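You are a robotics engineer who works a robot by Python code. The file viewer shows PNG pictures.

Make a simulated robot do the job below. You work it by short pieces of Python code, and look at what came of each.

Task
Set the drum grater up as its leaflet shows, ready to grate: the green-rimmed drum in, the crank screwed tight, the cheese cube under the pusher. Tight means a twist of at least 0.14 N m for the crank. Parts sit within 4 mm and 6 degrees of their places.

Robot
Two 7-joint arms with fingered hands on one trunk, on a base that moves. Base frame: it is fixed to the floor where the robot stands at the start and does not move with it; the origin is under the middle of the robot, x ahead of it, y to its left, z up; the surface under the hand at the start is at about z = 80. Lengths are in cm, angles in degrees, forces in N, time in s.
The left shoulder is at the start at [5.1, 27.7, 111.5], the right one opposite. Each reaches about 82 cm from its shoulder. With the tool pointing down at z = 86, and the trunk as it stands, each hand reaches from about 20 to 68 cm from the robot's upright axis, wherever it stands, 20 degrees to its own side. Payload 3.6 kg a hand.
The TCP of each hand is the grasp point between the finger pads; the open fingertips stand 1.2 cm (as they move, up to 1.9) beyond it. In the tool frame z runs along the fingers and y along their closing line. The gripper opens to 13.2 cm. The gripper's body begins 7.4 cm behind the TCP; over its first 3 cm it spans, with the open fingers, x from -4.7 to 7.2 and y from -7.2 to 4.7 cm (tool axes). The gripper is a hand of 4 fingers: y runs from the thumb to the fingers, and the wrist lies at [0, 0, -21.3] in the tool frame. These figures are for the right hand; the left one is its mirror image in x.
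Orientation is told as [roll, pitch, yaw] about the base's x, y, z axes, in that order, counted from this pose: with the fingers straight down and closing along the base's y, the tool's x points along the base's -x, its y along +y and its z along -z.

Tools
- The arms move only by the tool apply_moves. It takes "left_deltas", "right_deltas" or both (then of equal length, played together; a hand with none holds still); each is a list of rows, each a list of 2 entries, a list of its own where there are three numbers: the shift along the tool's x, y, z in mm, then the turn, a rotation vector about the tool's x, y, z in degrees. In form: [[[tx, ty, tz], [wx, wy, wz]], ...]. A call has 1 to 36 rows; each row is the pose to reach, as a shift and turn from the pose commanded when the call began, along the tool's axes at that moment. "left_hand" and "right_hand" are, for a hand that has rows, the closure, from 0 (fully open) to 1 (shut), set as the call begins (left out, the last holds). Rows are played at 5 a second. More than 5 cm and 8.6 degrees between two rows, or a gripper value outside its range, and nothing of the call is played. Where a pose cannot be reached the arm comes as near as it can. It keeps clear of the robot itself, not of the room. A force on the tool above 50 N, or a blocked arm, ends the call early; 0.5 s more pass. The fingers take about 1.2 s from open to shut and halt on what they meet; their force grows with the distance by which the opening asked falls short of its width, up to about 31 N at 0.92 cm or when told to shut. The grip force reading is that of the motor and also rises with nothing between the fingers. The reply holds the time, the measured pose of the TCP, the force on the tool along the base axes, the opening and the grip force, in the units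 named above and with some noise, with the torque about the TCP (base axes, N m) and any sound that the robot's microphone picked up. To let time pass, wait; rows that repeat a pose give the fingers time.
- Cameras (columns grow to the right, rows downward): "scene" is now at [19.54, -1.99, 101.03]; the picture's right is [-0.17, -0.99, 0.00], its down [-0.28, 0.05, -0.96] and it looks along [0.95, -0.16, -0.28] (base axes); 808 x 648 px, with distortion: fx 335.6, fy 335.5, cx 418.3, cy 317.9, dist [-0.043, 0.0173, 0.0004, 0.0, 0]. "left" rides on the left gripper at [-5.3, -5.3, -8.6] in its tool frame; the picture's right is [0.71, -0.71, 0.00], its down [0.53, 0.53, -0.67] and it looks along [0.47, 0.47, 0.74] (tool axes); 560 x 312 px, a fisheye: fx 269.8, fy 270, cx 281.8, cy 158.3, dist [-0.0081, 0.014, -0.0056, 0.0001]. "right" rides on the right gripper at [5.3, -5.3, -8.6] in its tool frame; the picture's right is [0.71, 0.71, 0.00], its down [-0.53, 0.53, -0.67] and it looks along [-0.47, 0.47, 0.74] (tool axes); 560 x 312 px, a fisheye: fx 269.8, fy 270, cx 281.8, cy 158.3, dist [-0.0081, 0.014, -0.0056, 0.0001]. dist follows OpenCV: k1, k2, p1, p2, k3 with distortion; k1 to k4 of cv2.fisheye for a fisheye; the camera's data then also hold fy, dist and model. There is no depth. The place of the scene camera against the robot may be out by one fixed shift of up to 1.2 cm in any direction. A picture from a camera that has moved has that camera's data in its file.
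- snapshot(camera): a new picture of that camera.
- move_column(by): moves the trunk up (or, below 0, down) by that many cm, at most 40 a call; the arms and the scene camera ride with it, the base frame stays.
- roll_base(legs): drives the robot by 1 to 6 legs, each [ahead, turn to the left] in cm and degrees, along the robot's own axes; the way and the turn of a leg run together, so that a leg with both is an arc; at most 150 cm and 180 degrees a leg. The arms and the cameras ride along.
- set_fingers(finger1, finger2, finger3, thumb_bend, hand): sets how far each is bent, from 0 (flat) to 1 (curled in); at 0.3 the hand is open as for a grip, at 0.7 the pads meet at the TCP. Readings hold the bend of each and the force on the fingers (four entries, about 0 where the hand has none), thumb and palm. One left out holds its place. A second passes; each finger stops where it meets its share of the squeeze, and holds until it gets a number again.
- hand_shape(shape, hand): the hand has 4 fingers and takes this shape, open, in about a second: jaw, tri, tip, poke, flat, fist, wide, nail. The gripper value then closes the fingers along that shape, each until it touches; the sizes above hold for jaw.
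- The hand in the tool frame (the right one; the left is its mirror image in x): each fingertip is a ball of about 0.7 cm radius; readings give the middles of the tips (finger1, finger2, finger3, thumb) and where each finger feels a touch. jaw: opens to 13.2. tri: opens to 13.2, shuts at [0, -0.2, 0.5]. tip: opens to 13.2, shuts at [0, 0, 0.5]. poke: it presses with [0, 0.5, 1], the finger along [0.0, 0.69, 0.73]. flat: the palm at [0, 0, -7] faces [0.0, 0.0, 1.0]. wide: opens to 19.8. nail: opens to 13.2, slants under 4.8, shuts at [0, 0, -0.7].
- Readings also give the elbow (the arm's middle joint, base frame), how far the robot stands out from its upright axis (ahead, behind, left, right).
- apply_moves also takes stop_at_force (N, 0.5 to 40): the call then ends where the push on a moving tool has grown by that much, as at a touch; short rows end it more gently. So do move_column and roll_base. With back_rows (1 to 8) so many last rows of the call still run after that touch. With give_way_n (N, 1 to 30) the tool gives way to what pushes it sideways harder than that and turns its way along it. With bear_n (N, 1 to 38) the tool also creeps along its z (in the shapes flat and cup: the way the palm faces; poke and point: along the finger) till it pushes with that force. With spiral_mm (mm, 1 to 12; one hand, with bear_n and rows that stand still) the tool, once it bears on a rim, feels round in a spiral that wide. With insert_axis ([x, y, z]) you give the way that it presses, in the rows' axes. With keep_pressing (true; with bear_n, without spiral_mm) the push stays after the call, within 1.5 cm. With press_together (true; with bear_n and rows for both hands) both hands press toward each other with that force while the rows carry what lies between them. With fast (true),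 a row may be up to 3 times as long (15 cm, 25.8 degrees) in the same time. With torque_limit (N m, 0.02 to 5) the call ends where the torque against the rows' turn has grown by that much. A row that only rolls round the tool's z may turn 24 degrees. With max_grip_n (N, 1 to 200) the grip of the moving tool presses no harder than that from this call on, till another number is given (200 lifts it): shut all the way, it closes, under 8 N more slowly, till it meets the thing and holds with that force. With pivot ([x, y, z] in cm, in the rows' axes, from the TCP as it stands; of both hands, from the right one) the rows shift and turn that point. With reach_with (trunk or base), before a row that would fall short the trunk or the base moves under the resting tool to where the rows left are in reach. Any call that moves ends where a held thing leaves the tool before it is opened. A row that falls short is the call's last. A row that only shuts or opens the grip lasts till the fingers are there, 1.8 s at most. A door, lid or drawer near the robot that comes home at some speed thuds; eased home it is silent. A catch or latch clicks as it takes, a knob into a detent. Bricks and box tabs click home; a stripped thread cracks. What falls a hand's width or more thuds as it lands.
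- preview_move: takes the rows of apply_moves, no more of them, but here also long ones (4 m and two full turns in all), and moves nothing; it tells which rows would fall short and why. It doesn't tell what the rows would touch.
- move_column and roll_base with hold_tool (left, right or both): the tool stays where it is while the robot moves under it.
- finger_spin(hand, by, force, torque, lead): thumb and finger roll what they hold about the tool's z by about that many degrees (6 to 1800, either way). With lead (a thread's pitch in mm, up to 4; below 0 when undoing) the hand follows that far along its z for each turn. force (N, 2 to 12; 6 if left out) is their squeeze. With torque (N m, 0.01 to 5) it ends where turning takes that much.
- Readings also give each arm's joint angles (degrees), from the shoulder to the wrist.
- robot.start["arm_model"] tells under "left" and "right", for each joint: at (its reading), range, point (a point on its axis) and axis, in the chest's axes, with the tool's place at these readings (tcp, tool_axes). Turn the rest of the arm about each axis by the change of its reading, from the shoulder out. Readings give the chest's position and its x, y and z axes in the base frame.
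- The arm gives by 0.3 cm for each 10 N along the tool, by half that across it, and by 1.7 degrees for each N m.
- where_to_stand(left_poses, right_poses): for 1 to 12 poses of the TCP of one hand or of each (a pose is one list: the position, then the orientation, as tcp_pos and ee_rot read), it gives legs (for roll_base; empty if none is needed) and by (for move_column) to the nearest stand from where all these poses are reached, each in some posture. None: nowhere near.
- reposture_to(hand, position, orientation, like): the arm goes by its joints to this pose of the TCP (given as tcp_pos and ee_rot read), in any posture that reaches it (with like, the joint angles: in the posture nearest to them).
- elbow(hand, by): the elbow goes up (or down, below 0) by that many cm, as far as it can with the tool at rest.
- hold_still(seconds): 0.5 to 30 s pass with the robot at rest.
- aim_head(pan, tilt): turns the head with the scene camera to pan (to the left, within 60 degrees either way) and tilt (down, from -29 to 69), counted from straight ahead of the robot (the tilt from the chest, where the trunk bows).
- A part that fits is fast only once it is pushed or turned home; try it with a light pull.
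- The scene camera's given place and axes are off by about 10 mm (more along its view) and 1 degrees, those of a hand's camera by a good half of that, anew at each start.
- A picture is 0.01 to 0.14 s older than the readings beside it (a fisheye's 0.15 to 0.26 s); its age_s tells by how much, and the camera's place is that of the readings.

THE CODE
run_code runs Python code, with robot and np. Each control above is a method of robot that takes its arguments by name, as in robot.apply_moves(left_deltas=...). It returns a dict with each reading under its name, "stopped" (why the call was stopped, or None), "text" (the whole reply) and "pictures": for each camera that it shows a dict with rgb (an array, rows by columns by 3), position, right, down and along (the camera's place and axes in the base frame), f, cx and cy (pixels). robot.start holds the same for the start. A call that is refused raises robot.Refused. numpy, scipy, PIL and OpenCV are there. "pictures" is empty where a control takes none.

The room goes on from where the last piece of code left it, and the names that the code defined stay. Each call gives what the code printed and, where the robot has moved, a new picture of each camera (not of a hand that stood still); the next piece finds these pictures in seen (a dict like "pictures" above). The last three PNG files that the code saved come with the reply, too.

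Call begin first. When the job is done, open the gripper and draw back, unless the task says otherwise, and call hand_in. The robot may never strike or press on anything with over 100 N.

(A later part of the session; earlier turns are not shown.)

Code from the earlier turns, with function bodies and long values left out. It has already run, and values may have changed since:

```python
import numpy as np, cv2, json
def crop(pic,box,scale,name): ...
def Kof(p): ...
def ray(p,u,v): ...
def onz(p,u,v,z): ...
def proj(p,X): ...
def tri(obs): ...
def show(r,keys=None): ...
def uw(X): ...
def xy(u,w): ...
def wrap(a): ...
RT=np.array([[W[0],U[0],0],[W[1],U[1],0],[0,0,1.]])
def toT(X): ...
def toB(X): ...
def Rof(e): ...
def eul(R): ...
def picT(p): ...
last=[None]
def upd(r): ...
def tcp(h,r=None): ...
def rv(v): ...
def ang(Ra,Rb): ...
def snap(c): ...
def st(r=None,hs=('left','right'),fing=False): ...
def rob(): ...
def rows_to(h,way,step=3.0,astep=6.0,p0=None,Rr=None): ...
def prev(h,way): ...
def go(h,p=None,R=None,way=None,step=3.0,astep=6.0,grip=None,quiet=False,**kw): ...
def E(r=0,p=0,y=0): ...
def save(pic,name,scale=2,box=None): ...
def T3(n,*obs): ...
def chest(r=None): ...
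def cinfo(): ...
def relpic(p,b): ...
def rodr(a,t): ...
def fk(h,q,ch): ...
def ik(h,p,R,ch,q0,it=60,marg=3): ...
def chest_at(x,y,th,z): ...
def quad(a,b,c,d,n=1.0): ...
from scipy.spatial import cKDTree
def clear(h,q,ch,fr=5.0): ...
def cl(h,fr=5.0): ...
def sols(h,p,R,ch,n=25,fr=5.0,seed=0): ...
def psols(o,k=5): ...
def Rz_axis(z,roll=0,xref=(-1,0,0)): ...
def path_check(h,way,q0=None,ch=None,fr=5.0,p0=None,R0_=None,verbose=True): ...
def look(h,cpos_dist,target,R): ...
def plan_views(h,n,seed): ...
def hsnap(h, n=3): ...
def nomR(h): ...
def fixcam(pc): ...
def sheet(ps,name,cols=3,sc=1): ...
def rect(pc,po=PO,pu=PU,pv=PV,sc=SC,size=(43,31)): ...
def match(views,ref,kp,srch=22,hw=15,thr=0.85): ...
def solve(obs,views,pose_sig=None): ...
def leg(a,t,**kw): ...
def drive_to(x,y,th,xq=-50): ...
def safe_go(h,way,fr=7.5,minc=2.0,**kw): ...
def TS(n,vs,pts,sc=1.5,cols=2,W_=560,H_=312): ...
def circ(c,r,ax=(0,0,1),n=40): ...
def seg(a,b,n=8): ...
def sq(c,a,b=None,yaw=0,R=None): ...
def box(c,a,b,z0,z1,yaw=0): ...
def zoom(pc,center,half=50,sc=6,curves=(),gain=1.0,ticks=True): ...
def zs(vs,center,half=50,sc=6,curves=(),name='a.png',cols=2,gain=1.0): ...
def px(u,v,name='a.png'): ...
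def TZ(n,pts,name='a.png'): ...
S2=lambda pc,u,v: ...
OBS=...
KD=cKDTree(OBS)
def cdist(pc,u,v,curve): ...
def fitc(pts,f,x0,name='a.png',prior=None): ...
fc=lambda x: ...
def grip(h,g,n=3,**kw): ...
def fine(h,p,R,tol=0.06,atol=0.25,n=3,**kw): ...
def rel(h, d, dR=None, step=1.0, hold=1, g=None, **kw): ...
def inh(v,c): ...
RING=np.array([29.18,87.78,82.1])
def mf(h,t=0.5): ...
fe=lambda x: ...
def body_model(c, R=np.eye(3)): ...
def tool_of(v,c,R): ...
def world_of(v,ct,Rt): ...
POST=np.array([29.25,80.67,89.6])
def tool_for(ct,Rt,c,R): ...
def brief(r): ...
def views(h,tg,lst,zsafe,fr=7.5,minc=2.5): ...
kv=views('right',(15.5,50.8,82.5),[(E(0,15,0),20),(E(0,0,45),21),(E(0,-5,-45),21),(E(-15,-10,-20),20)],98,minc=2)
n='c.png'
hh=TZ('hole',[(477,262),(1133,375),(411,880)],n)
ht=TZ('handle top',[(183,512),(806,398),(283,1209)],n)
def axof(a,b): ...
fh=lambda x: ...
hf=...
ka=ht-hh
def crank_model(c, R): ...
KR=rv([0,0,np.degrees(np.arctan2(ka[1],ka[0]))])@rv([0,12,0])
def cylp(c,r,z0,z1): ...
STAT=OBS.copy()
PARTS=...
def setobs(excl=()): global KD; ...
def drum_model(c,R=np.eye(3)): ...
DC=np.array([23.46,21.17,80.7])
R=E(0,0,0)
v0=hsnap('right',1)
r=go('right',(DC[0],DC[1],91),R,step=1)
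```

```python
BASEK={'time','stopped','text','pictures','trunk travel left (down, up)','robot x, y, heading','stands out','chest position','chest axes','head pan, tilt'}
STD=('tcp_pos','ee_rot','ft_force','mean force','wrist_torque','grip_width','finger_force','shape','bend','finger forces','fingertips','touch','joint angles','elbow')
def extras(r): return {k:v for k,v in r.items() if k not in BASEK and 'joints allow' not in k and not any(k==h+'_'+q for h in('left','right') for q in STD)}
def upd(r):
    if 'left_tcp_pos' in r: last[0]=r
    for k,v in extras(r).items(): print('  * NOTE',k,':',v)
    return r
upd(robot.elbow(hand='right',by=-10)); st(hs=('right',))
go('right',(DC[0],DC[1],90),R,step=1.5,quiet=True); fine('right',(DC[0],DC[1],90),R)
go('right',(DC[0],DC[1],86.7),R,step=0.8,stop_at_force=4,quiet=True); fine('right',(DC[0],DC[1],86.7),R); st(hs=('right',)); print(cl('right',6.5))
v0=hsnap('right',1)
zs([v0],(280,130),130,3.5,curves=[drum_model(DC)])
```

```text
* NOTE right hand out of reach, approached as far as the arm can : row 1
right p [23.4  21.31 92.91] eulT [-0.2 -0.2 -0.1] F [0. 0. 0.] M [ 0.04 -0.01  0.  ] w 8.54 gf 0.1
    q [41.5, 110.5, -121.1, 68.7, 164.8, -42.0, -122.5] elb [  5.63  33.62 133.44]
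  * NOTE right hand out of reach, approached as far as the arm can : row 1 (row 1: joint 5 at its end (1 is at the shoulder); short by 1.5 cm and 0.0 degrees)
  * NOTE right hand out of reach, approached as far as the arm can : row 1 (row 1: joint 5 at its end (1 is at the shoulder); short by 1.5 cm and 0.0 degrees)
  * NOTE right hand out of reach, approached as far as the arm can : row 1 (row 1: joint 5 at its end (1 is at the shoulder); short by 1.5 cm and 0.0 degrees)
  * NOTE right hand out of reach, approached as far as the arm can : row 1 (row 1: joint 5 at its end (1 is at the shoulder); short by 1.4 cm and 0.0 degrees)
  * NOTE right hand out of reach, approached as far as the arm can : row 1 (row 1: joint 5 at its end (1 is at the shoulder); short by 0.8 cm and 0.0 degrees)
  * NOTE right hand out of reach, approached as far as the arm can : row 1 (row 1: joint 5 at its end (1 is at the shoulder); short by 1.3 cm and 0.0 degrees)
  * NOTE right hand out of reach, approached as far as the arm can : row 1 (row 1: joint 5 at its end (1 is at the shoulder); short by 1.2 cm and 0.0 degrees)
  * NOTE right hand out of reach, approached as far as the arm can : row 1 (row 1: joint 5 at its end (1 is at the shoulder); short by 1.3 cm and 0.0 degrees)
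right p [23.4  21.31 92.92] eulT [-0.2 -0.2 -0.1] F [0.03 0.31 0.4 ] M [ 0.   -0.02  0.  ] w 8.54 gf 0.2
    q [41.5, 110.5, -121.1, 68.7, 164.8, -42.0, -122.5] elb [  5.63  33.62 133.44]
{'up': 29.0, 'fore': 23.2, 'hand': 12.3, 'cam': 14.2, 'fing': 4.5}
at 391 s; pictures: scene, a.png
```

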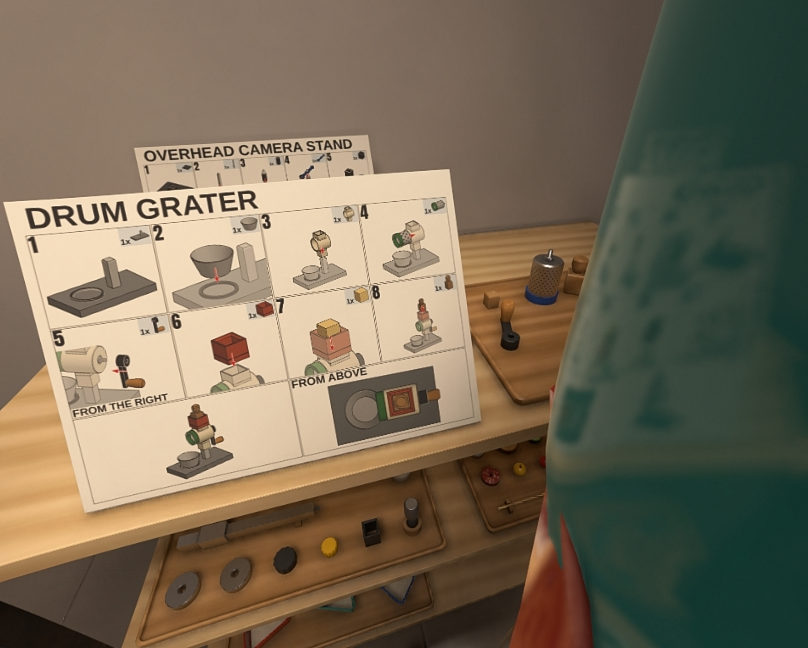

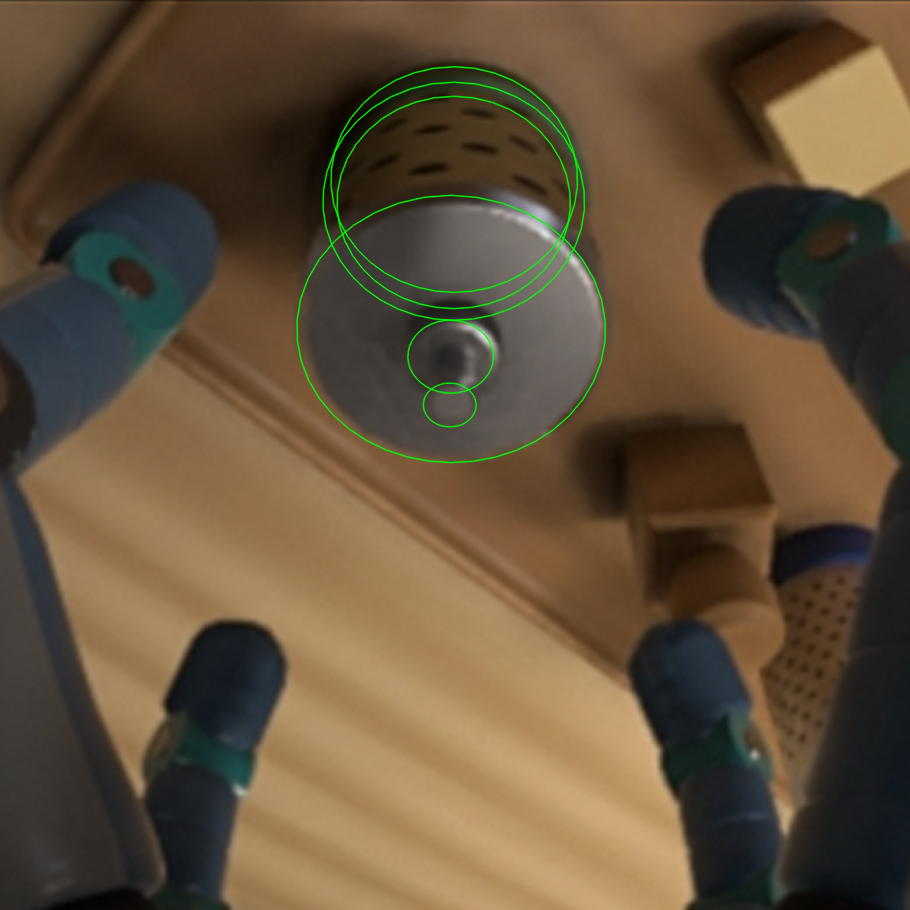

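```python
go('right',(21,23,101),R)
upd(robot.elbow(hand='right',by=-10)); st(hs=('right',))
upd(robot.move_column(by=-8,hold_tool='right')); st(); cinfo()
prev('right',[((DC[0],DC[1],96),R),((DC[0],DC[1],86.7),R)])
```

```text
right p [ 21.16  23.07 100.95] eulT [-0.2 -0.2 -0.1] F [-0.45 -0.02  0.1 ] M [-0.01 -0.02  0.  ] w 8.54 gf 0.0
    q [42.1, 127.0, -108.0, 83.2, 144.5, -47.5, -108.2] elb [ -0.39  32.07 140.19]
right p [ 21.11  23.07 100.94] eulT [-0.2 -0.2 -0.1] F [ 0.08 -0.8   0.1 ] M [-0.    0.04  0.  ] w 8.54 gf 0.1
    q [107.8, 143.2, -130.3, 80.4, 96.8, -74.5, -90.5] elb [ -6.69  26.6  129.59]
left p [-26.85 121.47 110.03] eulT [-0.4  0.  45.9] F [0.01 0.76 0.7 ] M [ 0.01 -0.01 -0.01] w 13.21 gf 0.1
    q [76.8, 66.2, -46.8, 110.4, -78.3, 107.9, -25.7] elb [-53.51 127.2  121.94]
right p [ 21.05  23.01 101.17] eulT [-0.2 -0.2 -0.1] F [-0.2  -0.46  0.2 ] M [-0.01  0.02  0.04] w 8.54 gf 0.1
    q [100.0, 144.2, -112.2, 81.6, 99.0, -86.1, -90.9] elb [ -7.72  26.59 123.99]
chest ahead 0.56 z 117.09 tilt 1.2 [-45.1, 22.5] [49.5, 26.1, 57.0, 82.4] tcpz 110.03 101.17
every row is in reach
right fingertips at the last pose, as now bent (base frame): [[58.9, -15.7, 86.0], [65.3, -18.1, 86.0], [62.9, -24.6, 86.0], [56.3, -22.2, 86.0]]
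at 396 s; pictures: scene, right, left
```

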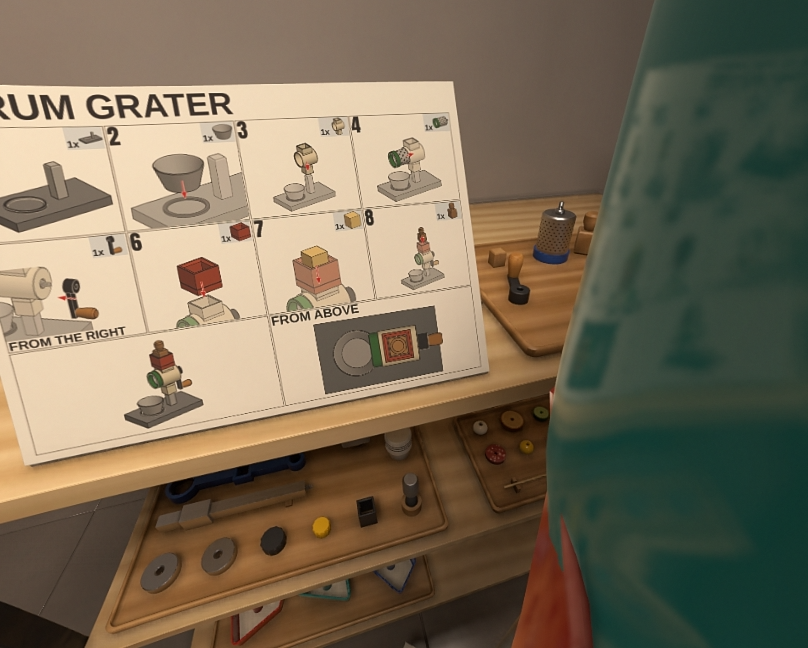

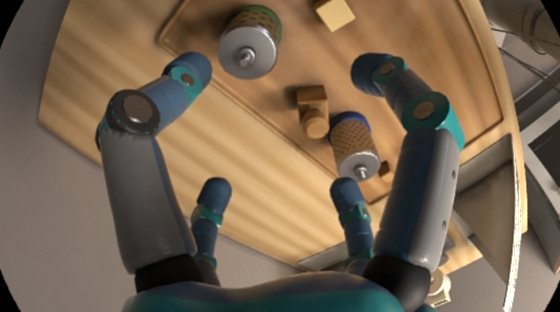

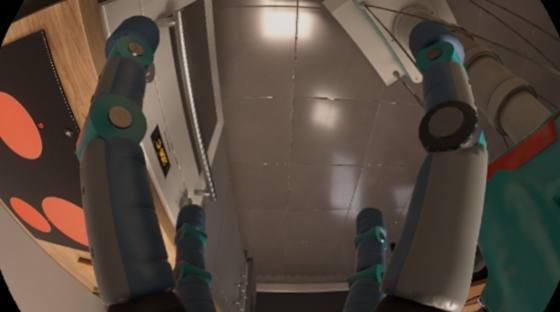

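```python
go('right',(DC[0],DC[1],95),R,step=1.5,quiet=True)
go('right',(DC[0],DC[1],90),R,step=1.5,quiet=True); fine('right',(DC[0],DC[1],90),R)
go('right',(DC[0],DC[1],86.7),R,step=0.8,stop_at_force=4,quiet=True); fine('right',(DC[0],DC[1],86.7),R); st(hs=('right',)); print(cl('right',6.5))
assert np.linalg.norm(tcp('right')[0]-[DC[0],DC[1],86.7])<0.35
v0=hsnap('right',1)
grip('right',1.0,n=6,max_grip_n=14); st(hs=('right',),fing=True)
rel('right',(0,0,4),step=0.8); print(mf('right')); v1=hsnap('right',1); st(hs=('right',),fing=True)
Dt=tool_of(v0,DC,np.eye(3))
zs([v0,v1],(280,140),110,3,curves=lambda v:[drum_model(*world_of(v,*Dt))])
```

```text
right p [23.5  21.2  86.73] eulT [-0.2 -0.1  0.1] F [-0.11 -0.5   0.1 ] M [ 0.03 -0.    0.02] w 8.54 gf 0.2
    q [131.2, 144.4, -145.6, 63.8, 88.5, -74.7, -98.0] elb [ -3.92  27.85 115.72]
{'up': 27.1, 'fore': 17.4, 'hand': 7.4, 'cam': 8.1, 'fing': 1.5}
right p [23.42 21.1  86.66] eulT [-0.2 -0.1  0.1] F [-0.37  0.39 -0.3 ] M [ 0.01 -0.    0.01] w 4.69 gf 13.9
    q [131.3, 144.4, -145.7, 63.8, 88.5, -74.6, -98.0] elb [ -3.83  28.09 115.87]
    bend [0.55, 0.55, 0.56, 0.56] ff [12.3, 13.9, 12.3, 0.0, 14.0, 0.0] tips [[3.09, 0.04, 0.52], [-0.04, 3.14, 0.49], [-2.97, -0.03, 0.5], [0.01, -3.04, 0.52]]
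    right_touch [[2.72, -0.02, 0.52], [0.0, 2.67, 0.5], [-2.64, -0.02, 0.44], [0.05, -2.62, 0.51]]
[ 0.12  0.2  -0.82]
right p [23.29 21.07 90.61] eulT [-0.2 -0.1  0.1] F [ 0.45  1.   -0.5 ] M [0.02 0.05 0.03] w 4.69 gf 13.8
    q [124.8, 143.3, -138.6, 67.3, 90.4, -77.7, -96.9] elb [ -4.3   27.57 118.25]
    bend [0.55, 0.55, 0.56, 0.56] ff [12.3, 13.8, 12.4, 0.1, 14.1, 0.1] tips [[3.09, 0.04, 0.52], [-0.04, 3.14, 0.49], [-2.97, -0.03, 0.5], [0.01, -3.04, 0.52]]
    right_touch [[2.65, 0.03, 0.51], [-0.01, 2.71, 0.52], [-2.5, 0.01, 0.52], [0.03, -2.55, 0.48]]
at 408 s; pictures: scene, right, a.png
```

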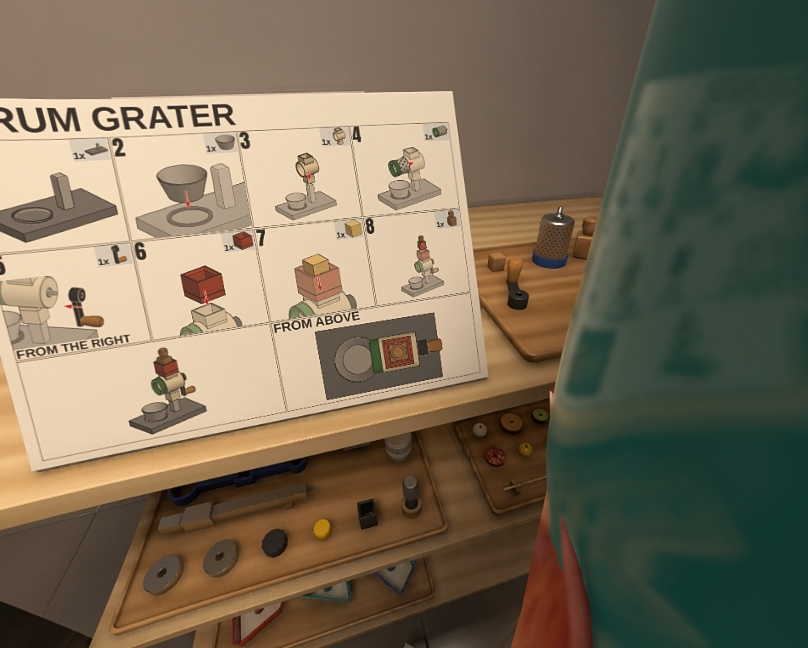

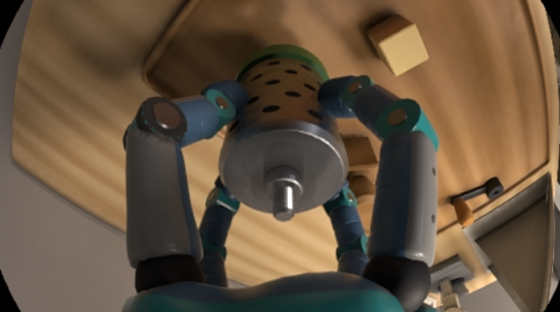

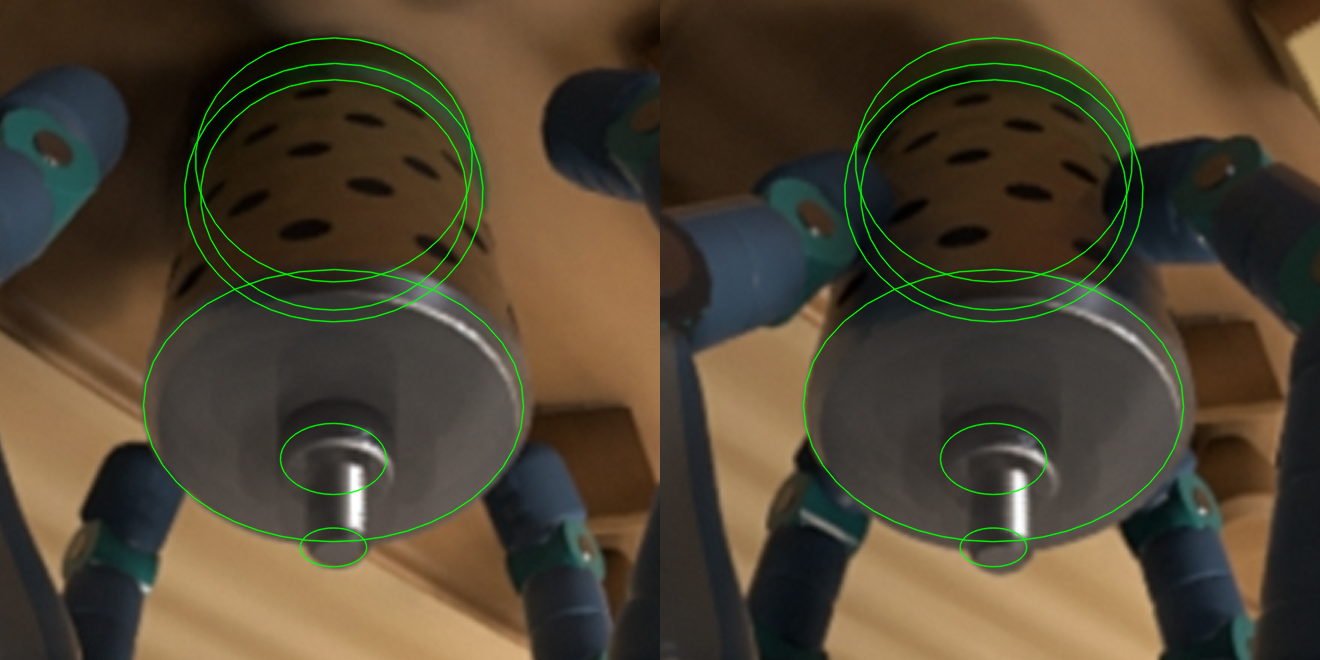

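```python
r=go('right',way=[((23,22,102),R),((20,40,112),E(0,0,15)),((16,60,121),E(0,0,35))],step=2.5)
print(cl('right'))
```

```text
right p [ 16.37  60.11 121.08] eulT [ 0.3  0.  34.8] F [-0.18  0.08 -1.2 ] M [-0.01 -0.01  0.  ] w 4.69 gf 13.6
    q [99.4, 112.0, -67.4, 111.8, 119.4, -111.6, -52.5] elb [  6.2   35.6  130.52]
{'up': 25.3, 'fore': 28.4, 'hand': 19.1, 'cam': 22.6, 'fing': 13.5}
at 413 s; pictures: scene, right
```

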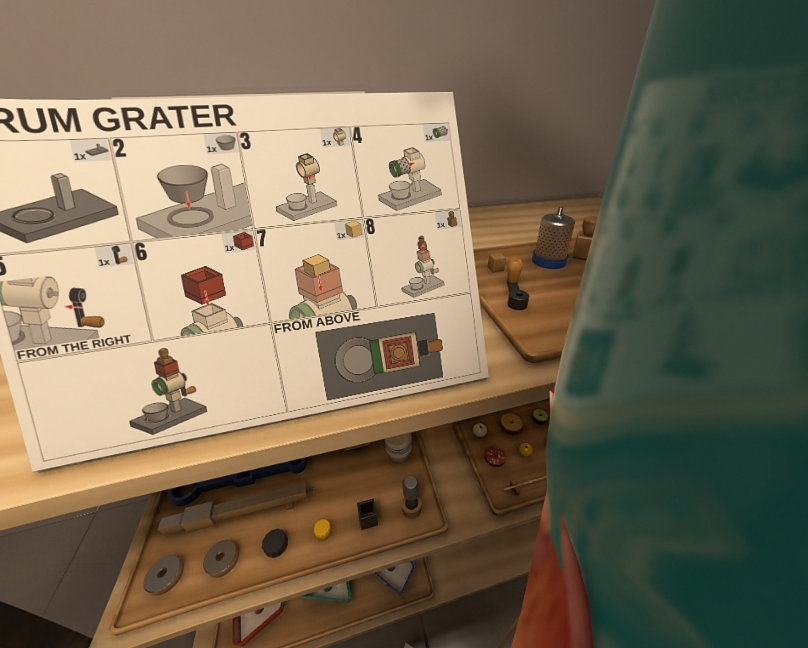

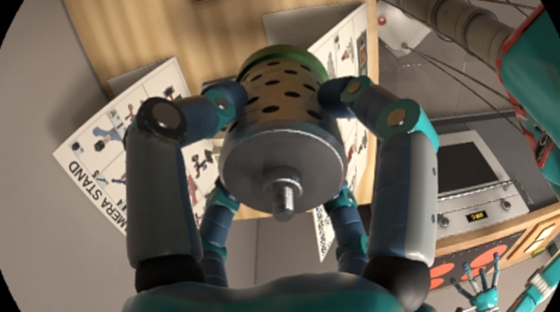

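```python
upd(robot.move_column(by=4))
a,Ra=tcp('left'); go('left',a+[0,0,6],Ra)
b=leg(-18,0); print(b)
b=leg(0,90-b[2]); print(b)
b=leg(86.5-7.3-b[1],0); print(b)
b=leg(0,0-b[2]); print(b); st()
upd(robot.aim_head(pan=0,tilt=30))
```

```text
left p [-26.82 121.54 119.81] eulT [-0.4  0.1 45.9] F [-0.39 -0.37 -0.3 ] M [ 0.01 -0.03  0.02] w 13.21 gf 0.0
    q [87.1, 68.0, -52.7, 105.5, -71.9, 108.8, -27.7] elb [-53.41 126.38 131.07]
[-50.14  60.41  44.8 ]
[-46.87  60.51  90.2 ]
[-47.3   79.32  90.8 ]
[-47.48  85.73  -0.7 ]
left p [ -5.73 111.66 119.69] eulT [-0.4  0.1  0.6] F [-0.37  0.39  0.9 ] M [-0.04 -0.04 -0.02] w 13.21 gf 0.0
    q [87.0, 68.0, -52.7, 105.6, -71.9, 108.8, -27.5] elb [-20.73 134.39 131.07]
right p [-18.92  37.74 125.08] eulT [  0.2   0.2 -10.5] F [ 0.08  0.18 -0.6 ] M [ 0.02 -0.02 -0.01] w 4.69 gf 13.4
    q [89.6, 111.5, -58.3, 110.9, 119.6, -111.4, -52.7] elb [-43.61  28.27 134.37]
at 430 s; pictures: scene, right, left
```

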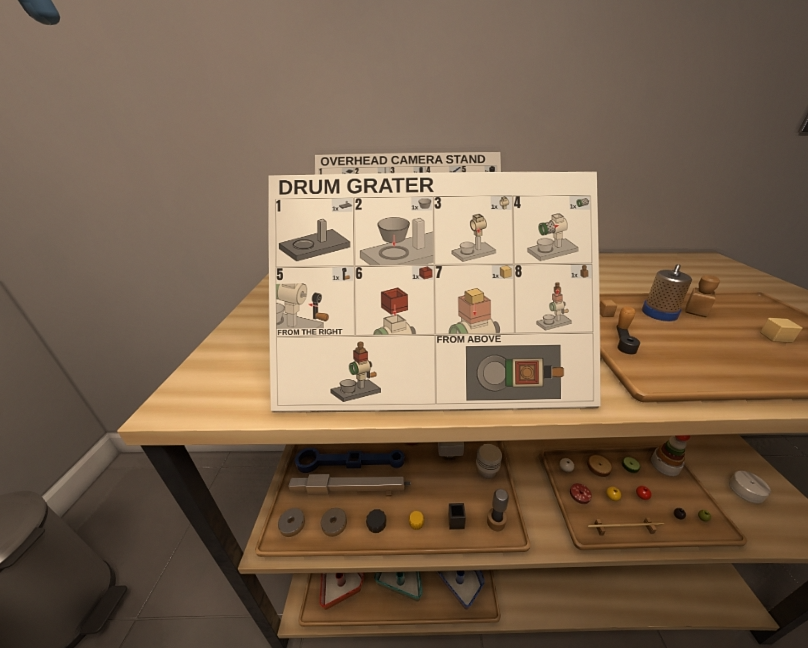

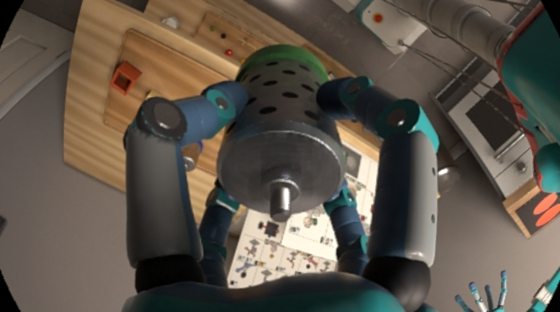

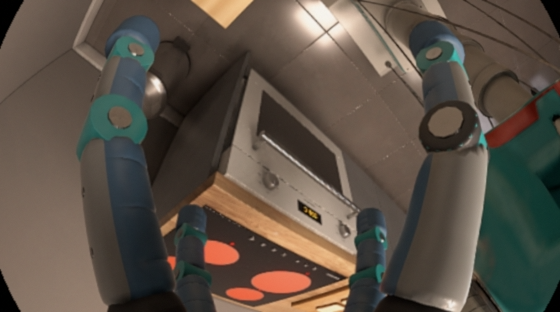

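```python
def Rh(h,z,cam):
    z=np.array(z,float);z/=np.linalg.norm(z);c=np.array(cam,float);c-=z*(c@z);c/=np.linalg.norm(c)
    ct=np.array([1 if h=='right' else -1,-1,0])/np.sqrt(2); zt=np.array([0,0,1.])
    return np.array([c,np.cross(z,c),z]).T@np.array([ct,np.cross(zt,ct),zt])
setobs(('base','bowl','body'))
def solq(h,p,R,ch,q0,fr=6):
    q,e=ik(h,p,R,ch,q0); print(h,np.round(p),np.round(q).astype(int),'err',round(e,2),{a:round(float(b),1) for a,b in clear(h,q,ch,fr).items()},'elb',np.round(fk(h,q,ch)[2][3])); return q
ch=chest_at(-28.5,85.5,-0.7,108)
qL=[72,32,-76,58,4,52,0]; qR=[72,40,-76,58,0,60,0]
for cam in[(0,0,1),(1,0,0),(-1,0,0),(0,0,-1)]:
    print(cam); solq('left',(29.3,85.5,92.85),Rh('left',(0,-1,0),cam),ch,qL); solq('right',(29.3,76,92.85),Rh('right',(0,1,0),cam),ch,qR)
print('handover')
ch=chest()
qLh=solq('left',(-4,87,120),Rh('left',(0,-1,0),(0,0,1)),ch,qL); qRh=solq('right',(-4,78,120),Rh('right',(0,1,0),(0,0,1)),ch,qR)
print('crank pick')
ch=chest_at(-28.5,85.5,-0.7,108)
for yaw in (-110,-20,70,160): solq('right',(13,52,82),E(0,0,yaw),ch,[80,70,-70,100,-80,90,0])
```

```text
(0, 0, 1)
left [29. 86. 93.] [  59   27  -45   59  -34   57 -136] err 0.0 {'up': 8.3, 'fore': 6.9, 'hand': 7.8, 'cam': 11.2, 'fing': 7.0} elb [  4. 121.  95.]
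right [29. 76. 93.] [  57   35  -43   57  -31   67 -137] err 0.0 {'up': 8.8, 'fore': 3.6, 'hand': 6.4, 'cam': 11.2, 'fing': 6.2} elb [ 2. 46. 95.]
(1, 0, 0)
left [29. 86. 93.] [ 66  33 -62  59 -12  53 -56] err 0.0 {'up': 11.9, 'fore': 7.3, 'hand': 7.8, 'cam': 3.6, 'fing': 7.0} elb [  5. 122.  98.]
right [29. 76. 93.] [ 63  40 -61  58 -11  63 -56] err 0.0 {'up': 12.2, 'fore': 4.8, 'hand': 6.4, 'cam': 3.9, 'fing': 6.2} elb [ 3. 44. 99.]
(-1, 0, 0)
left [29. 86. 93.] [ 82  35 -99  59  31  56 102] err 0.0 {'up': 11.8, 'fore': 6.5, 'hand': 7.8, 'cam': 0.7, 'fing': 7.0} elb [  7. 121. 106.]
right [29. 76. 93.] [ 80  43 -98  58  26  66 105] err 0.0 {'up': 12.2, 'fore': 6.1, 'hand': 6.4, 'cam': 2.8, 'fing': 6.2} elb [  5.  45. 106.]
(0, 0, -1)
left [29. 86. 93.] [ 74  35 -81  59  10  53  22] err 0.0 {'up': 12.6, 'fore': 7.1, 'hand': 7.8, 'cam': 0.6, 'fing': 7.0} elb [  6. 122. 102.]
right [29. 76. 93.] [ 72  43 -80  58   8  63  24] err 0.0 {'up': 12.7, 'fore': 5.8, 'hand': 6.4, 'cam': 0.6, 'fing': 6.2} elb [  4.  44. 102.]
handover
left [ -4  87 120] [  54   49  -44  109  -42   32 -105] err 0.0 {'up': 17.9, 'fore': 19.4, 'hand': 19.4, 'cam': 26.4, 'fing': 17.3} elb [-20. 132. 113.]
right [ -4  78 120] [  49   53  -38  108  -36   40 -109] err 0.0 {'up': 33.6, 'fore': 19.7, 'hand': 19.5, 'cam': 26.5, 'fing': 17.4} elb [-23.  36. 113.]
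crank pick
right [13 52 82] [  68   76  -72  114  -93   78 -107] err 0.0 {'up': 23.7, 'fore': 4.6, 'hand': 2.8, 'cam': -1.4, 'fing': -0.7} elb [ -6.  31. 110.]
right [13 52 82] [ 73  77 -78 114 -92  75 163] err 0.0 {'up': 25.1, 'fore': 4.6, 'hand': 2.8, 'cam': 7.7, 'fing': -0.7} elb [ -6.  32. 111.]
right [13 52 82] [ 71  76 -76 114 -92  76  73] err 0.0 {'up': 24.6, 'fore': 4.6, 'hand': 2.8, 'cam': 4.2, 'fing': -0.7} elb [ -6.  32. 110.]
right [13 52 82] [ 69  76 -73 114 -93  77 -17] err 0.0 {'up': 24.0, 'fore': 4.6, 'hand': 2.8, 'cam': 4.5, 'fing': -0.7} elb [ -6.  31. 110.]
at 430 s; pictures: none, as the robot has not moved
```

```python
setobs()
def repost(h,p,R,like=None):
    kw=dict(hand=h,position=[float(a) for a in toB(p)],orientation=[float(a) for a in eul(RT@R)])
    if like is not None: kw['like']=[float(a) for a in like]
    r=upd(robot.reposture_to(**kw)); st(r,(h,)); return r
RLh=Rh('left',(0,-1,0),(0,0,1)); RRh=Rh('right',(0,1,0),(0,0,1))
q=solq('right',(-6,72,122),RRh,chest(),[75,65,-75,105,-10,35,-130])
repost('right',(-6,72,122),RRh,q)
v1=hsnap('right',1)
q=solq('left',(-6,96,122),RLh,chest(),[75,65,-75,105,-10,35,-130])
repost('left',(-6,96,122),RLh,q)
upd(robot.aim_head(pan=0,tilt=-20))
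zs([v1],(280,140),110,3,curves=lambda v:[drum_model(*world_of(v,*Dt))])
```

```text
right [ -6  72 122] [  62   75  -60  112    3   41 -139] err 0.0 {'up': 44.6, 'fore': 24.1, 'hand': 22.3, 'cam': 29.4, 'fing': 20.1} elb [-27.  31. 123.]
Traceback (most recent call last):
  File "code53", line 9, in <module>
    repost('right',(-6,72,122),RRh,q)
    ~~~~~~^^^^^^^^^^^^^^^^^^^^^^^^^^^
  File "code53", line 6, in repost
    r=upd(robot.reposture_to(**kw)); st(r,(h,)); return r
          ~~~~~~~~~~~~~~~~~~^^^^^^
Refused: it found no way there; nothing moved
at 430 s; pictures: scene
```

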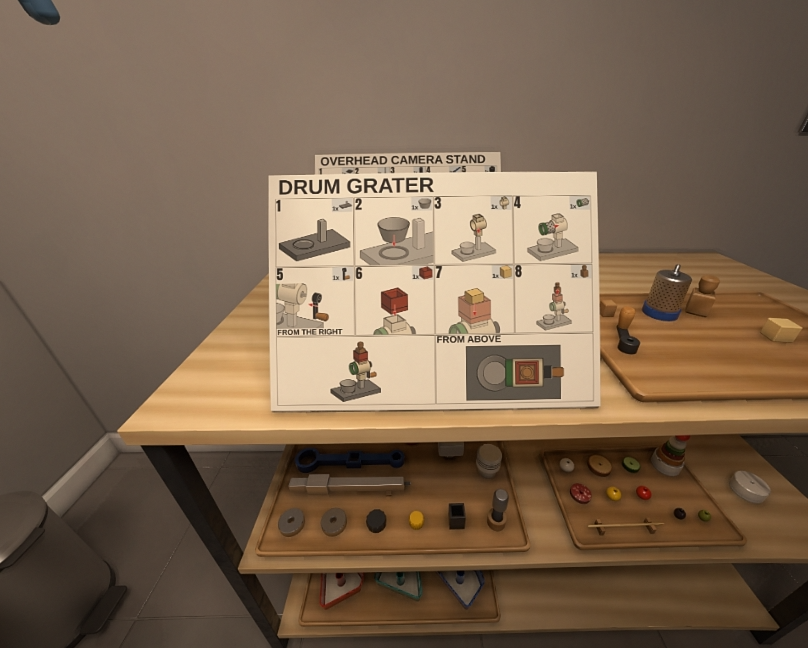

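```python
ch=chest()
qs=[[75,85,-60,108,100,-60,-75],[60,75,-60,108,80,-15,-100],[58,75,-60,110,55,25,-120],[62,75,-60,112,3,41,-139]]
for q in qs:
    p,R_,pts,_=fk('right',q,ch); print(p,R_[:,2],{a:round(float(b),1) for a,b in clear('right',q,ch,8).items()})
for q in qs:
    p,R_,pts,_=fk('right',q,chest())
    try: repost('right',p,R_,q)
    except robot.Refused as ex: print('refused',ex); break
```

```text
[  3.54  53.86 115.53] [ 0.47  0.35 -0.81] {'up': 51.4, 'fore': 32.8, 'hand': 21.1, 'cam': 25.3, 'fing': 14.4}
[  9.94  62.66 113.3 ] [ 0.69  0.64 -0.33] {'up': 44.0, 'fore': 23.1, 'hand': 11.8, 'cam': 12.2, 'fing': 4.4}
[  4.63  67.07 124.75] [0.49 0.83 0.27] {'up': 43.7, 'fore': 23.0, 'hand': 17.8, 'cam': 18.9, 'fing': 14.2}
[ -6.08  72.24 121.78] [-0.    1.    0.01] {'up': 44.4, 'fore': 23.9, 'hand': 22.2, 'cam': 29.2, 'fing': 18.1}
right p [  3.53  53.86 115.55] eulT [  7.5 -34.7  23.6] F [-0.68 -0.79 -1.8 ] M [-0.03  0.01  0.  ] w 4.76 gf 14.2
    q [75.3, 85.1, -60.2, 108.2, 99.8, -60.1, -74.4] elb [-29.94  30.09 129.99]
right p [  9.9   62.59 113.38] eulT [-42.9 -63.5  88.8] F [ 0.51  0.65 -0.9 ] M [ 0.02  0.01 -0.01] w 4.76 gf 13.6
    q [58.9, 75.1, -58.3, 108.4, 80.5, -15.9, -101.0] elb [-27.    31.07 122.24]
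right p [  4.52  66.98 124.88] eulT [-107.6  -26.   157.7] F [ 0.89 -0.95 -0.7 ] M [-0.04 -0.   -0.01] w 4.76 gf 13.8
    q [56.8, 75.0, -58.2, 110.3, 53.4, 24.3, -118.6] elb [-27.95  30.46 121.71]
right p [ -6.09  72.2  121.93] eulT [ -90.4   44.3 -179.8] F [ 0.92  0.35 -0.6 ] M [-0.02 -0.01  0.01] w 4.76 gf 14.4
    q [65.1, 76.4, -62.9, 112.5, 6.0, 41.2, -140.6] elb [-27.07  31.03 123.95]
at 437 s; pictures: scene, right
```

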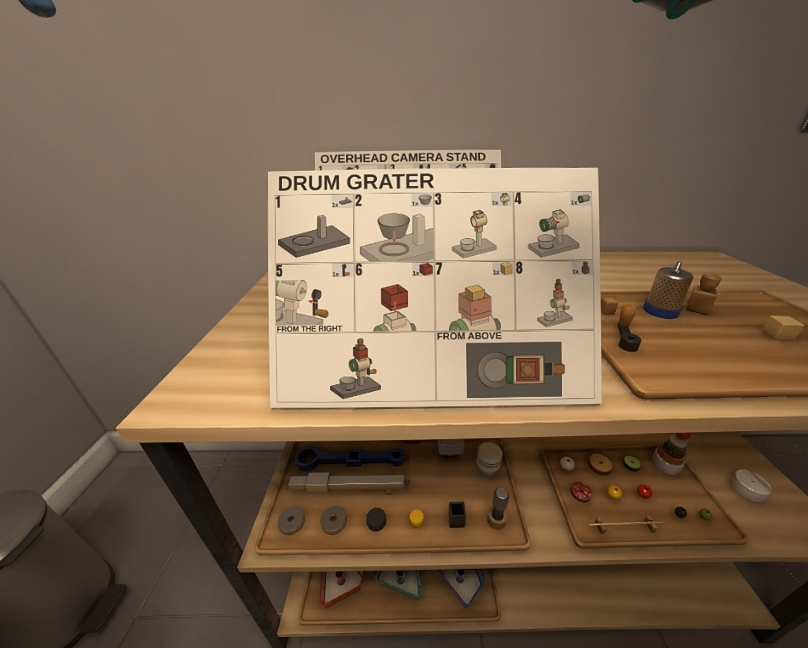

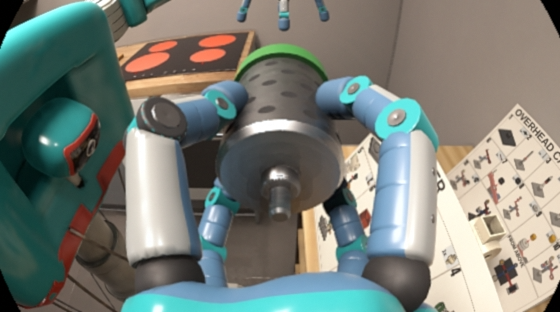

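```python
v1=hsnap('right',1)
e,w,q=path_check('left',[((-6,98,122),RLh)],fr=7.5)
r=prev('left',[((-6,98,122),RLh)])
if 'every row' in r['text'] and min(w.values())>5:
    go('left',(-6,98,122),RLh)
upd(robot.aim_head(pan=0,tilt=-20))
v2=hsnap('left',1)
D=world_of(v1,*Dt); print(D[0],D[1][:,2])
zs([v1,v2],lambda v:(280,140) if v['h']=='right' else D[0],100,3.3,curves=[drum_model(*D)])
```

```text
path err 0.0 {'up': 12.4, 'fore': 13.9, 'hand': 22.4, 'cam': 26.1, 'fing': 18.6} q [ 36.  52. -17. 113. -46.  52. -96.]
every row is in reach
left fingertips at the last pose, as now bent (base frame): [[120.6, 33.2, 127.2], [120.5, 33.1, 116.9], [116.3, 42.6, 116.9], [116.4, 42.6, 127.2]]
left p [ -5.94  98.01 122.06] eulT [-90.2 -45.2   0. ] F [-0.68 -0.79  0.5 ] M [ 0.01 -0.03  0.01] w 13.21 gf 0.0
    q [37.0, 54.2, -18.1, 112.6, -43.7, 50.6, -98.4] elb [-26.13 135.81 109.5 ]
[ -6.12  78.27 122.03] [ 0.01 -1.   -0.  ]
at 444 s; pictures: scene, left, a.png
```

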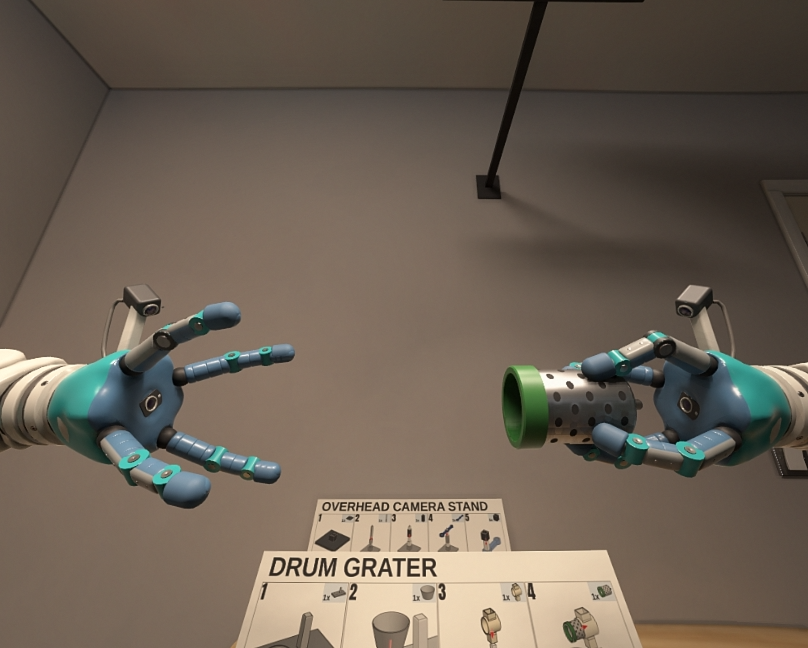

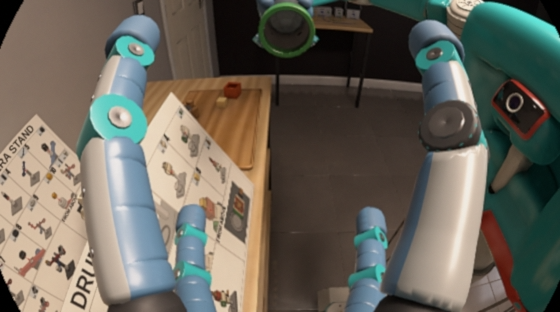

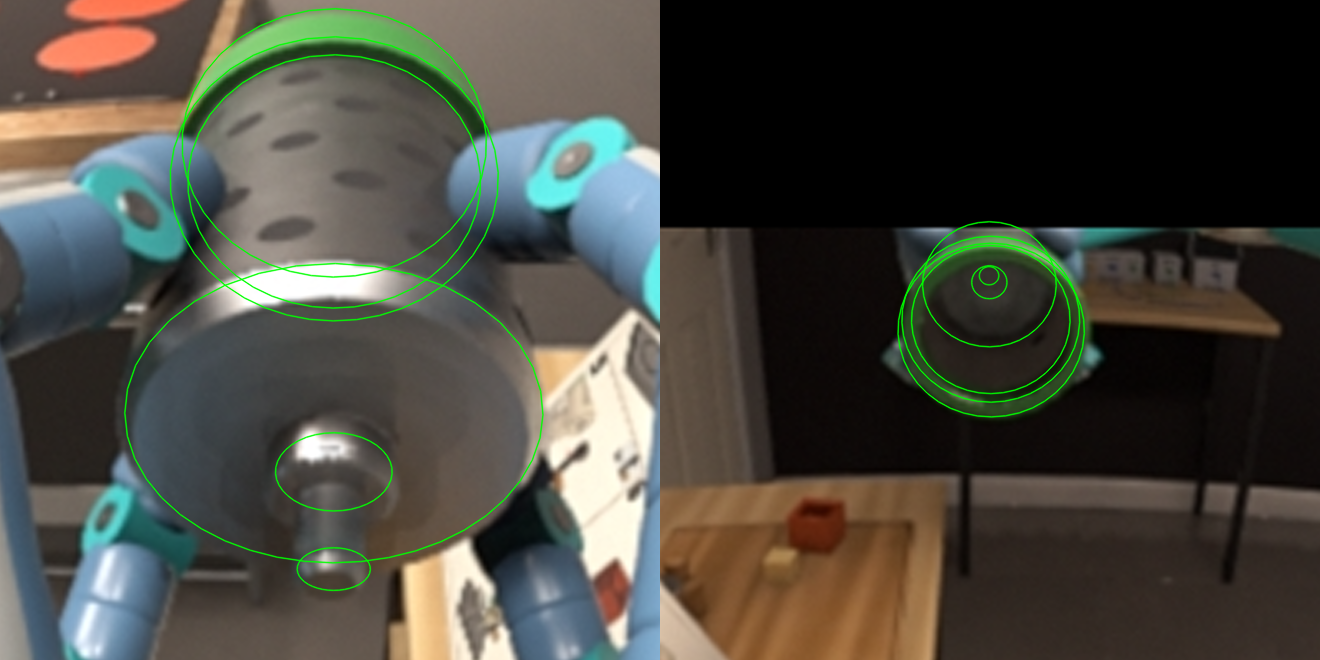

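```python
upd(robot.elbow(hand='left',by=12)); st(hs=('left',))
b=leg(12,0); print(b); b=leg(-28.6-b[0],0); print(b); st(); print(cl('left'),cl('right'))
aR=np.array([12.,77,122])
go('right',aR,RRh,step=1.5); fine('right',aR,RRh)
v1=hsnap('right',1); D=world_of(v1,*Dt); print(D[0],D[1][:,2])
grip('left',0.3)
RL=Rh('left',D[1][:,2],(0,0,1))
go('left',D[0]-4*D[1][:,2],RL,step=2); fine('left',D[0]-4*D[1][:,2],RL)
v2=hsnap('left',1)
zs([v1,v2],lambda v:(280,140) if v['h']=='right' else D[0],100,3.3,curves=[drum_model(*D)])
```

```text
left p [ -5.92  98.03 122.05] eulT [-90.2 -45.3  -0.1] F [-0.16 -0.37  0.4 ] M [0.   0.05 0.02] w 13.21 gf 0.0
    q [55.2, 74.4, -50.8, 113.5, -4.2, 39.5, -132.8] elb [-26.51 139.43 121.54]
[-35.58  85.42  -0.6 ]
[-28.62  85.18  -0.6 ]
left p [ 12.82  98.   122.06] eulT [-90.2 -45.1   0.1] F [ 0.69  0.57 -0.6 ] M [0.04 0.01 0.02] w 13.21 gf 0.0
    q [55.1, 74.4, -50.7, 113.5, -4.4, 39.6, -132.7] elb [ -7.89 139.59 121.56]
right p [ 12.63  72.05 121.91] eulT [ -90.4   44.2 -179.8] F [ 0.77 -0.24 -0.9 ] M [0.01 0.01 0.  ] w 4.75 gf 14.0
    q [63.2, 75.7, -61.6, 112.3, 4.6, 41.3, -140.2] elb [ -8.01  30.65 123.94]
{'up': 26.3, 'fore': 16.9, 'hand': 11.3, 'cam': 20.8, 'fing': 10.9} {'up': 34.4, 'fore': 14.2, 'hand': 11.1, 'cam': 20.7, 'fing': 10.8}
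right p [ 11.92  77.08 121.9 ] eulT [ -89.7   45.  -179.6] F [ 0.21  0.23 -0.1 ] M [-0.03 -0.01 -0.05] w 4.75 gf 14.1
    q [66.3, 69.7, -62.7, 115.6, 1.4, 31.4, -138.2] elb [ -5.42  32.84 123.14]
[ 11.9   83.02 122.07] [ 0. -1. -0.]
left p [ 11.96  86.93 122.15] eulT [-90.1 -45.1   0.1] F [-0.09  0.04 -0.2 ] M [-0.    0.02 -0.02] w 9.2 gf 0.1
    q [65.8, 60.4, -59.1, 116.5, -12.8, 21.5, -125.6] elb [ -1.19 133.97 120.84]
at 458 s; pictures: scene, right, left, a.png
```

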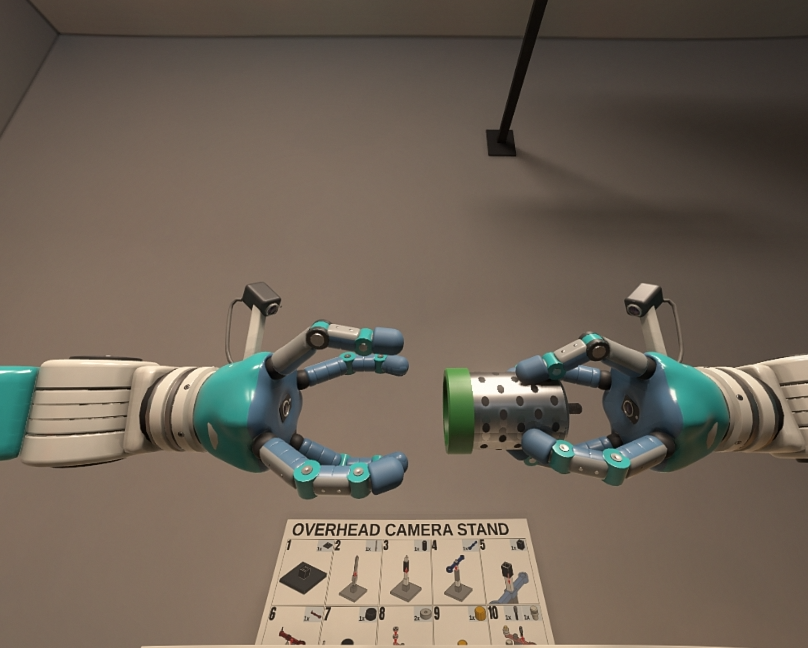

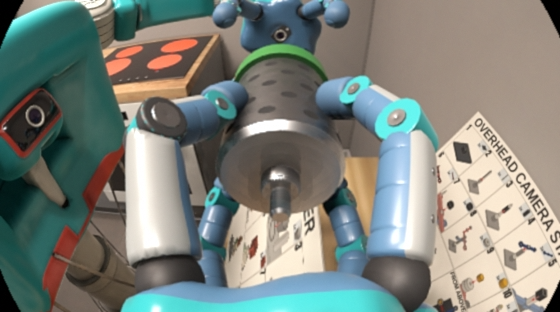

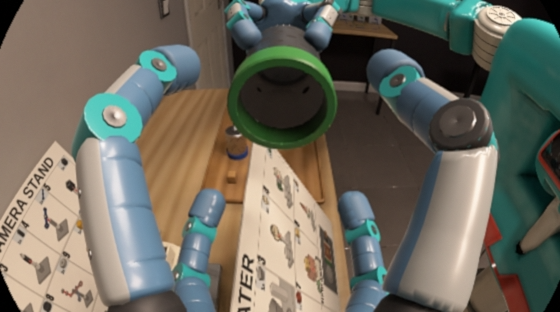

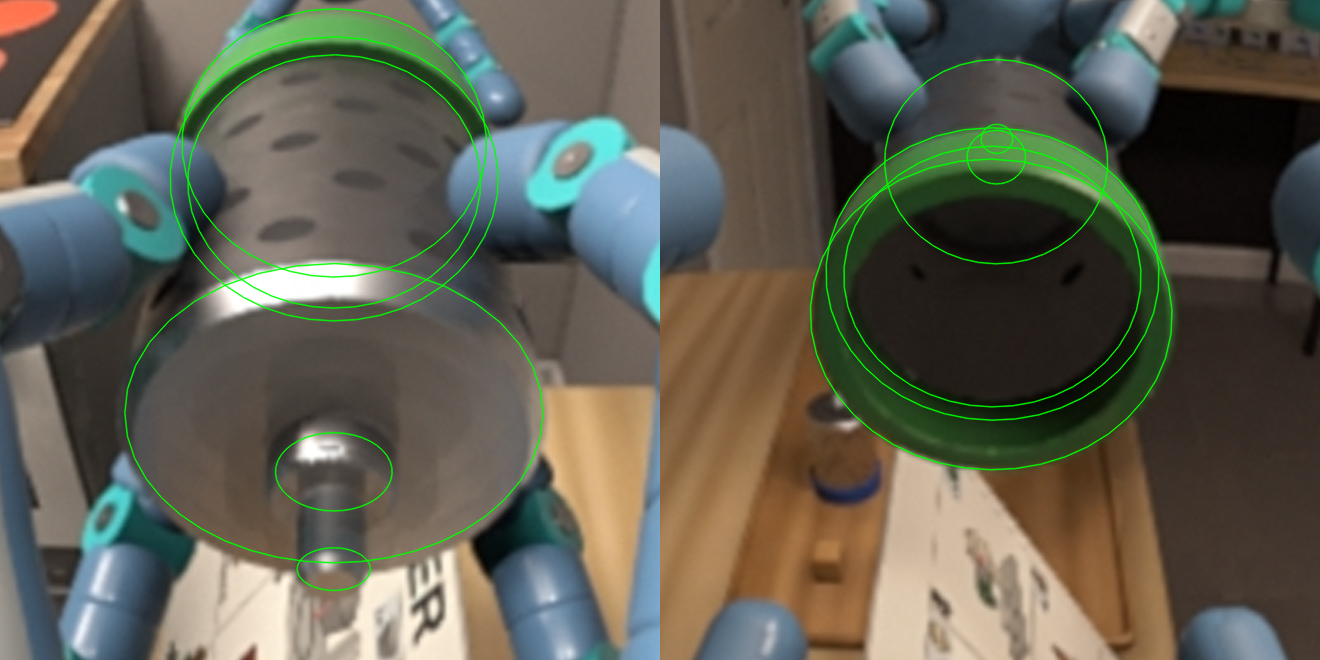

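```python
pL=D[0]+0.1*D[1][:,2]
go('left',pL,RL,step=0.7,stop_at_force=4,quiet=True); fine('left',pL,RL); st()
v2=hsnap('left',1)
grip('left',1.0,n=7,max_grip_n=18); st(fing=True); print(mf('left'),mf('right'))
v3=hsnap('left',1); S=snap('scene'); save(S,'b.png',4,(330,300,640,520))
zs([v2,v3],D[0],100,3.3,curves=[drum_model(*D)])
```

```text
left p [ 11.91  82.87 122.12] eulT [-90.1 -45.3   0.1] F [-0.05  0.13 -0.3 ] M [ 0.02 -0.04 -0.01] w 9.2 gf 0.0
    q [69.9, 54.3, -63.2, 114.9, -13.5, 16.2, -125.8] elb [  1.23 130.83 121.12]
right p [ 11.92  77.02 121.99] eulT [ -90.2   44.8 -179.8] F [-0.12  0.71 -0.7 ] M [-0.02 -0.01 -0.01] w 4.75 gf 13.9
    q [65.2, 69.6, -62.3, 115.6, 1.6, 31.6, -138.8] elb [ -5.51  32.79 123.42]
left p [ 11.88  82.79 122.11] eulT [-90.1 -45.1   0.2] F [ 2.19 -0.98 -0.7 ] M [0.03 0.07 0.02] w 5.68 gf 18.3
    q [69.9, 54.3, -63.4, 115.0, -13.5, 16.0, -125.7] elb [  1.23 130.83 121.12]
    bend [0.55, 0.54, 0.54, 0.51] ff [15.7, 15.3, 16.7, 0.1, 5.8, 0.0] tips [[-3.21, 0.03, 0.47], [0.0, 3.33, 0.54], [3.37, -0.06, 0.54], [-0.02, -3.37, 0.45]]
    left_touch [[-2.9, -0.1, 0.47], [-0.01, 2.89, 0.46], [3.01, -0.02, 0.49], [0.02, -2.95, 0.43]]
right p [ 11.86  77.06 122.05] eulT [ -90.1   45.1 -179.9] F [-2.21  1.43  0.3 ] M [ 0.08 -0.02  0.07] w 4.75 gf 13.7
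    q [65.3, 69.6, -62.2, 115.7, 1.4, 31.5, -138.9] elb [ -5.51  32.79 123.42]
    bend [0.56, 0.56, 0.56, 0.56] ff [11.9, 12.0, 12.3, 0.1, 14.8, 0.1] tips [[3.01, -0.04, 0.44], [-0.04, 3.0, 0.55], [-3.07, -0.05, 0.43], [-0.06, -2.88, 0.5]]
    right_touch [[2.56, 0.04, 0.54], [-0.02, 2.6, 0.5], [-2.7, -0.01, 0.53], [0.04, -2.69, 0.48]]
[ 1.96 -1.2  -0.33] [-2.    1.5   1.04]
at 469 s; pictures: scene, left, b.png, a.png
```

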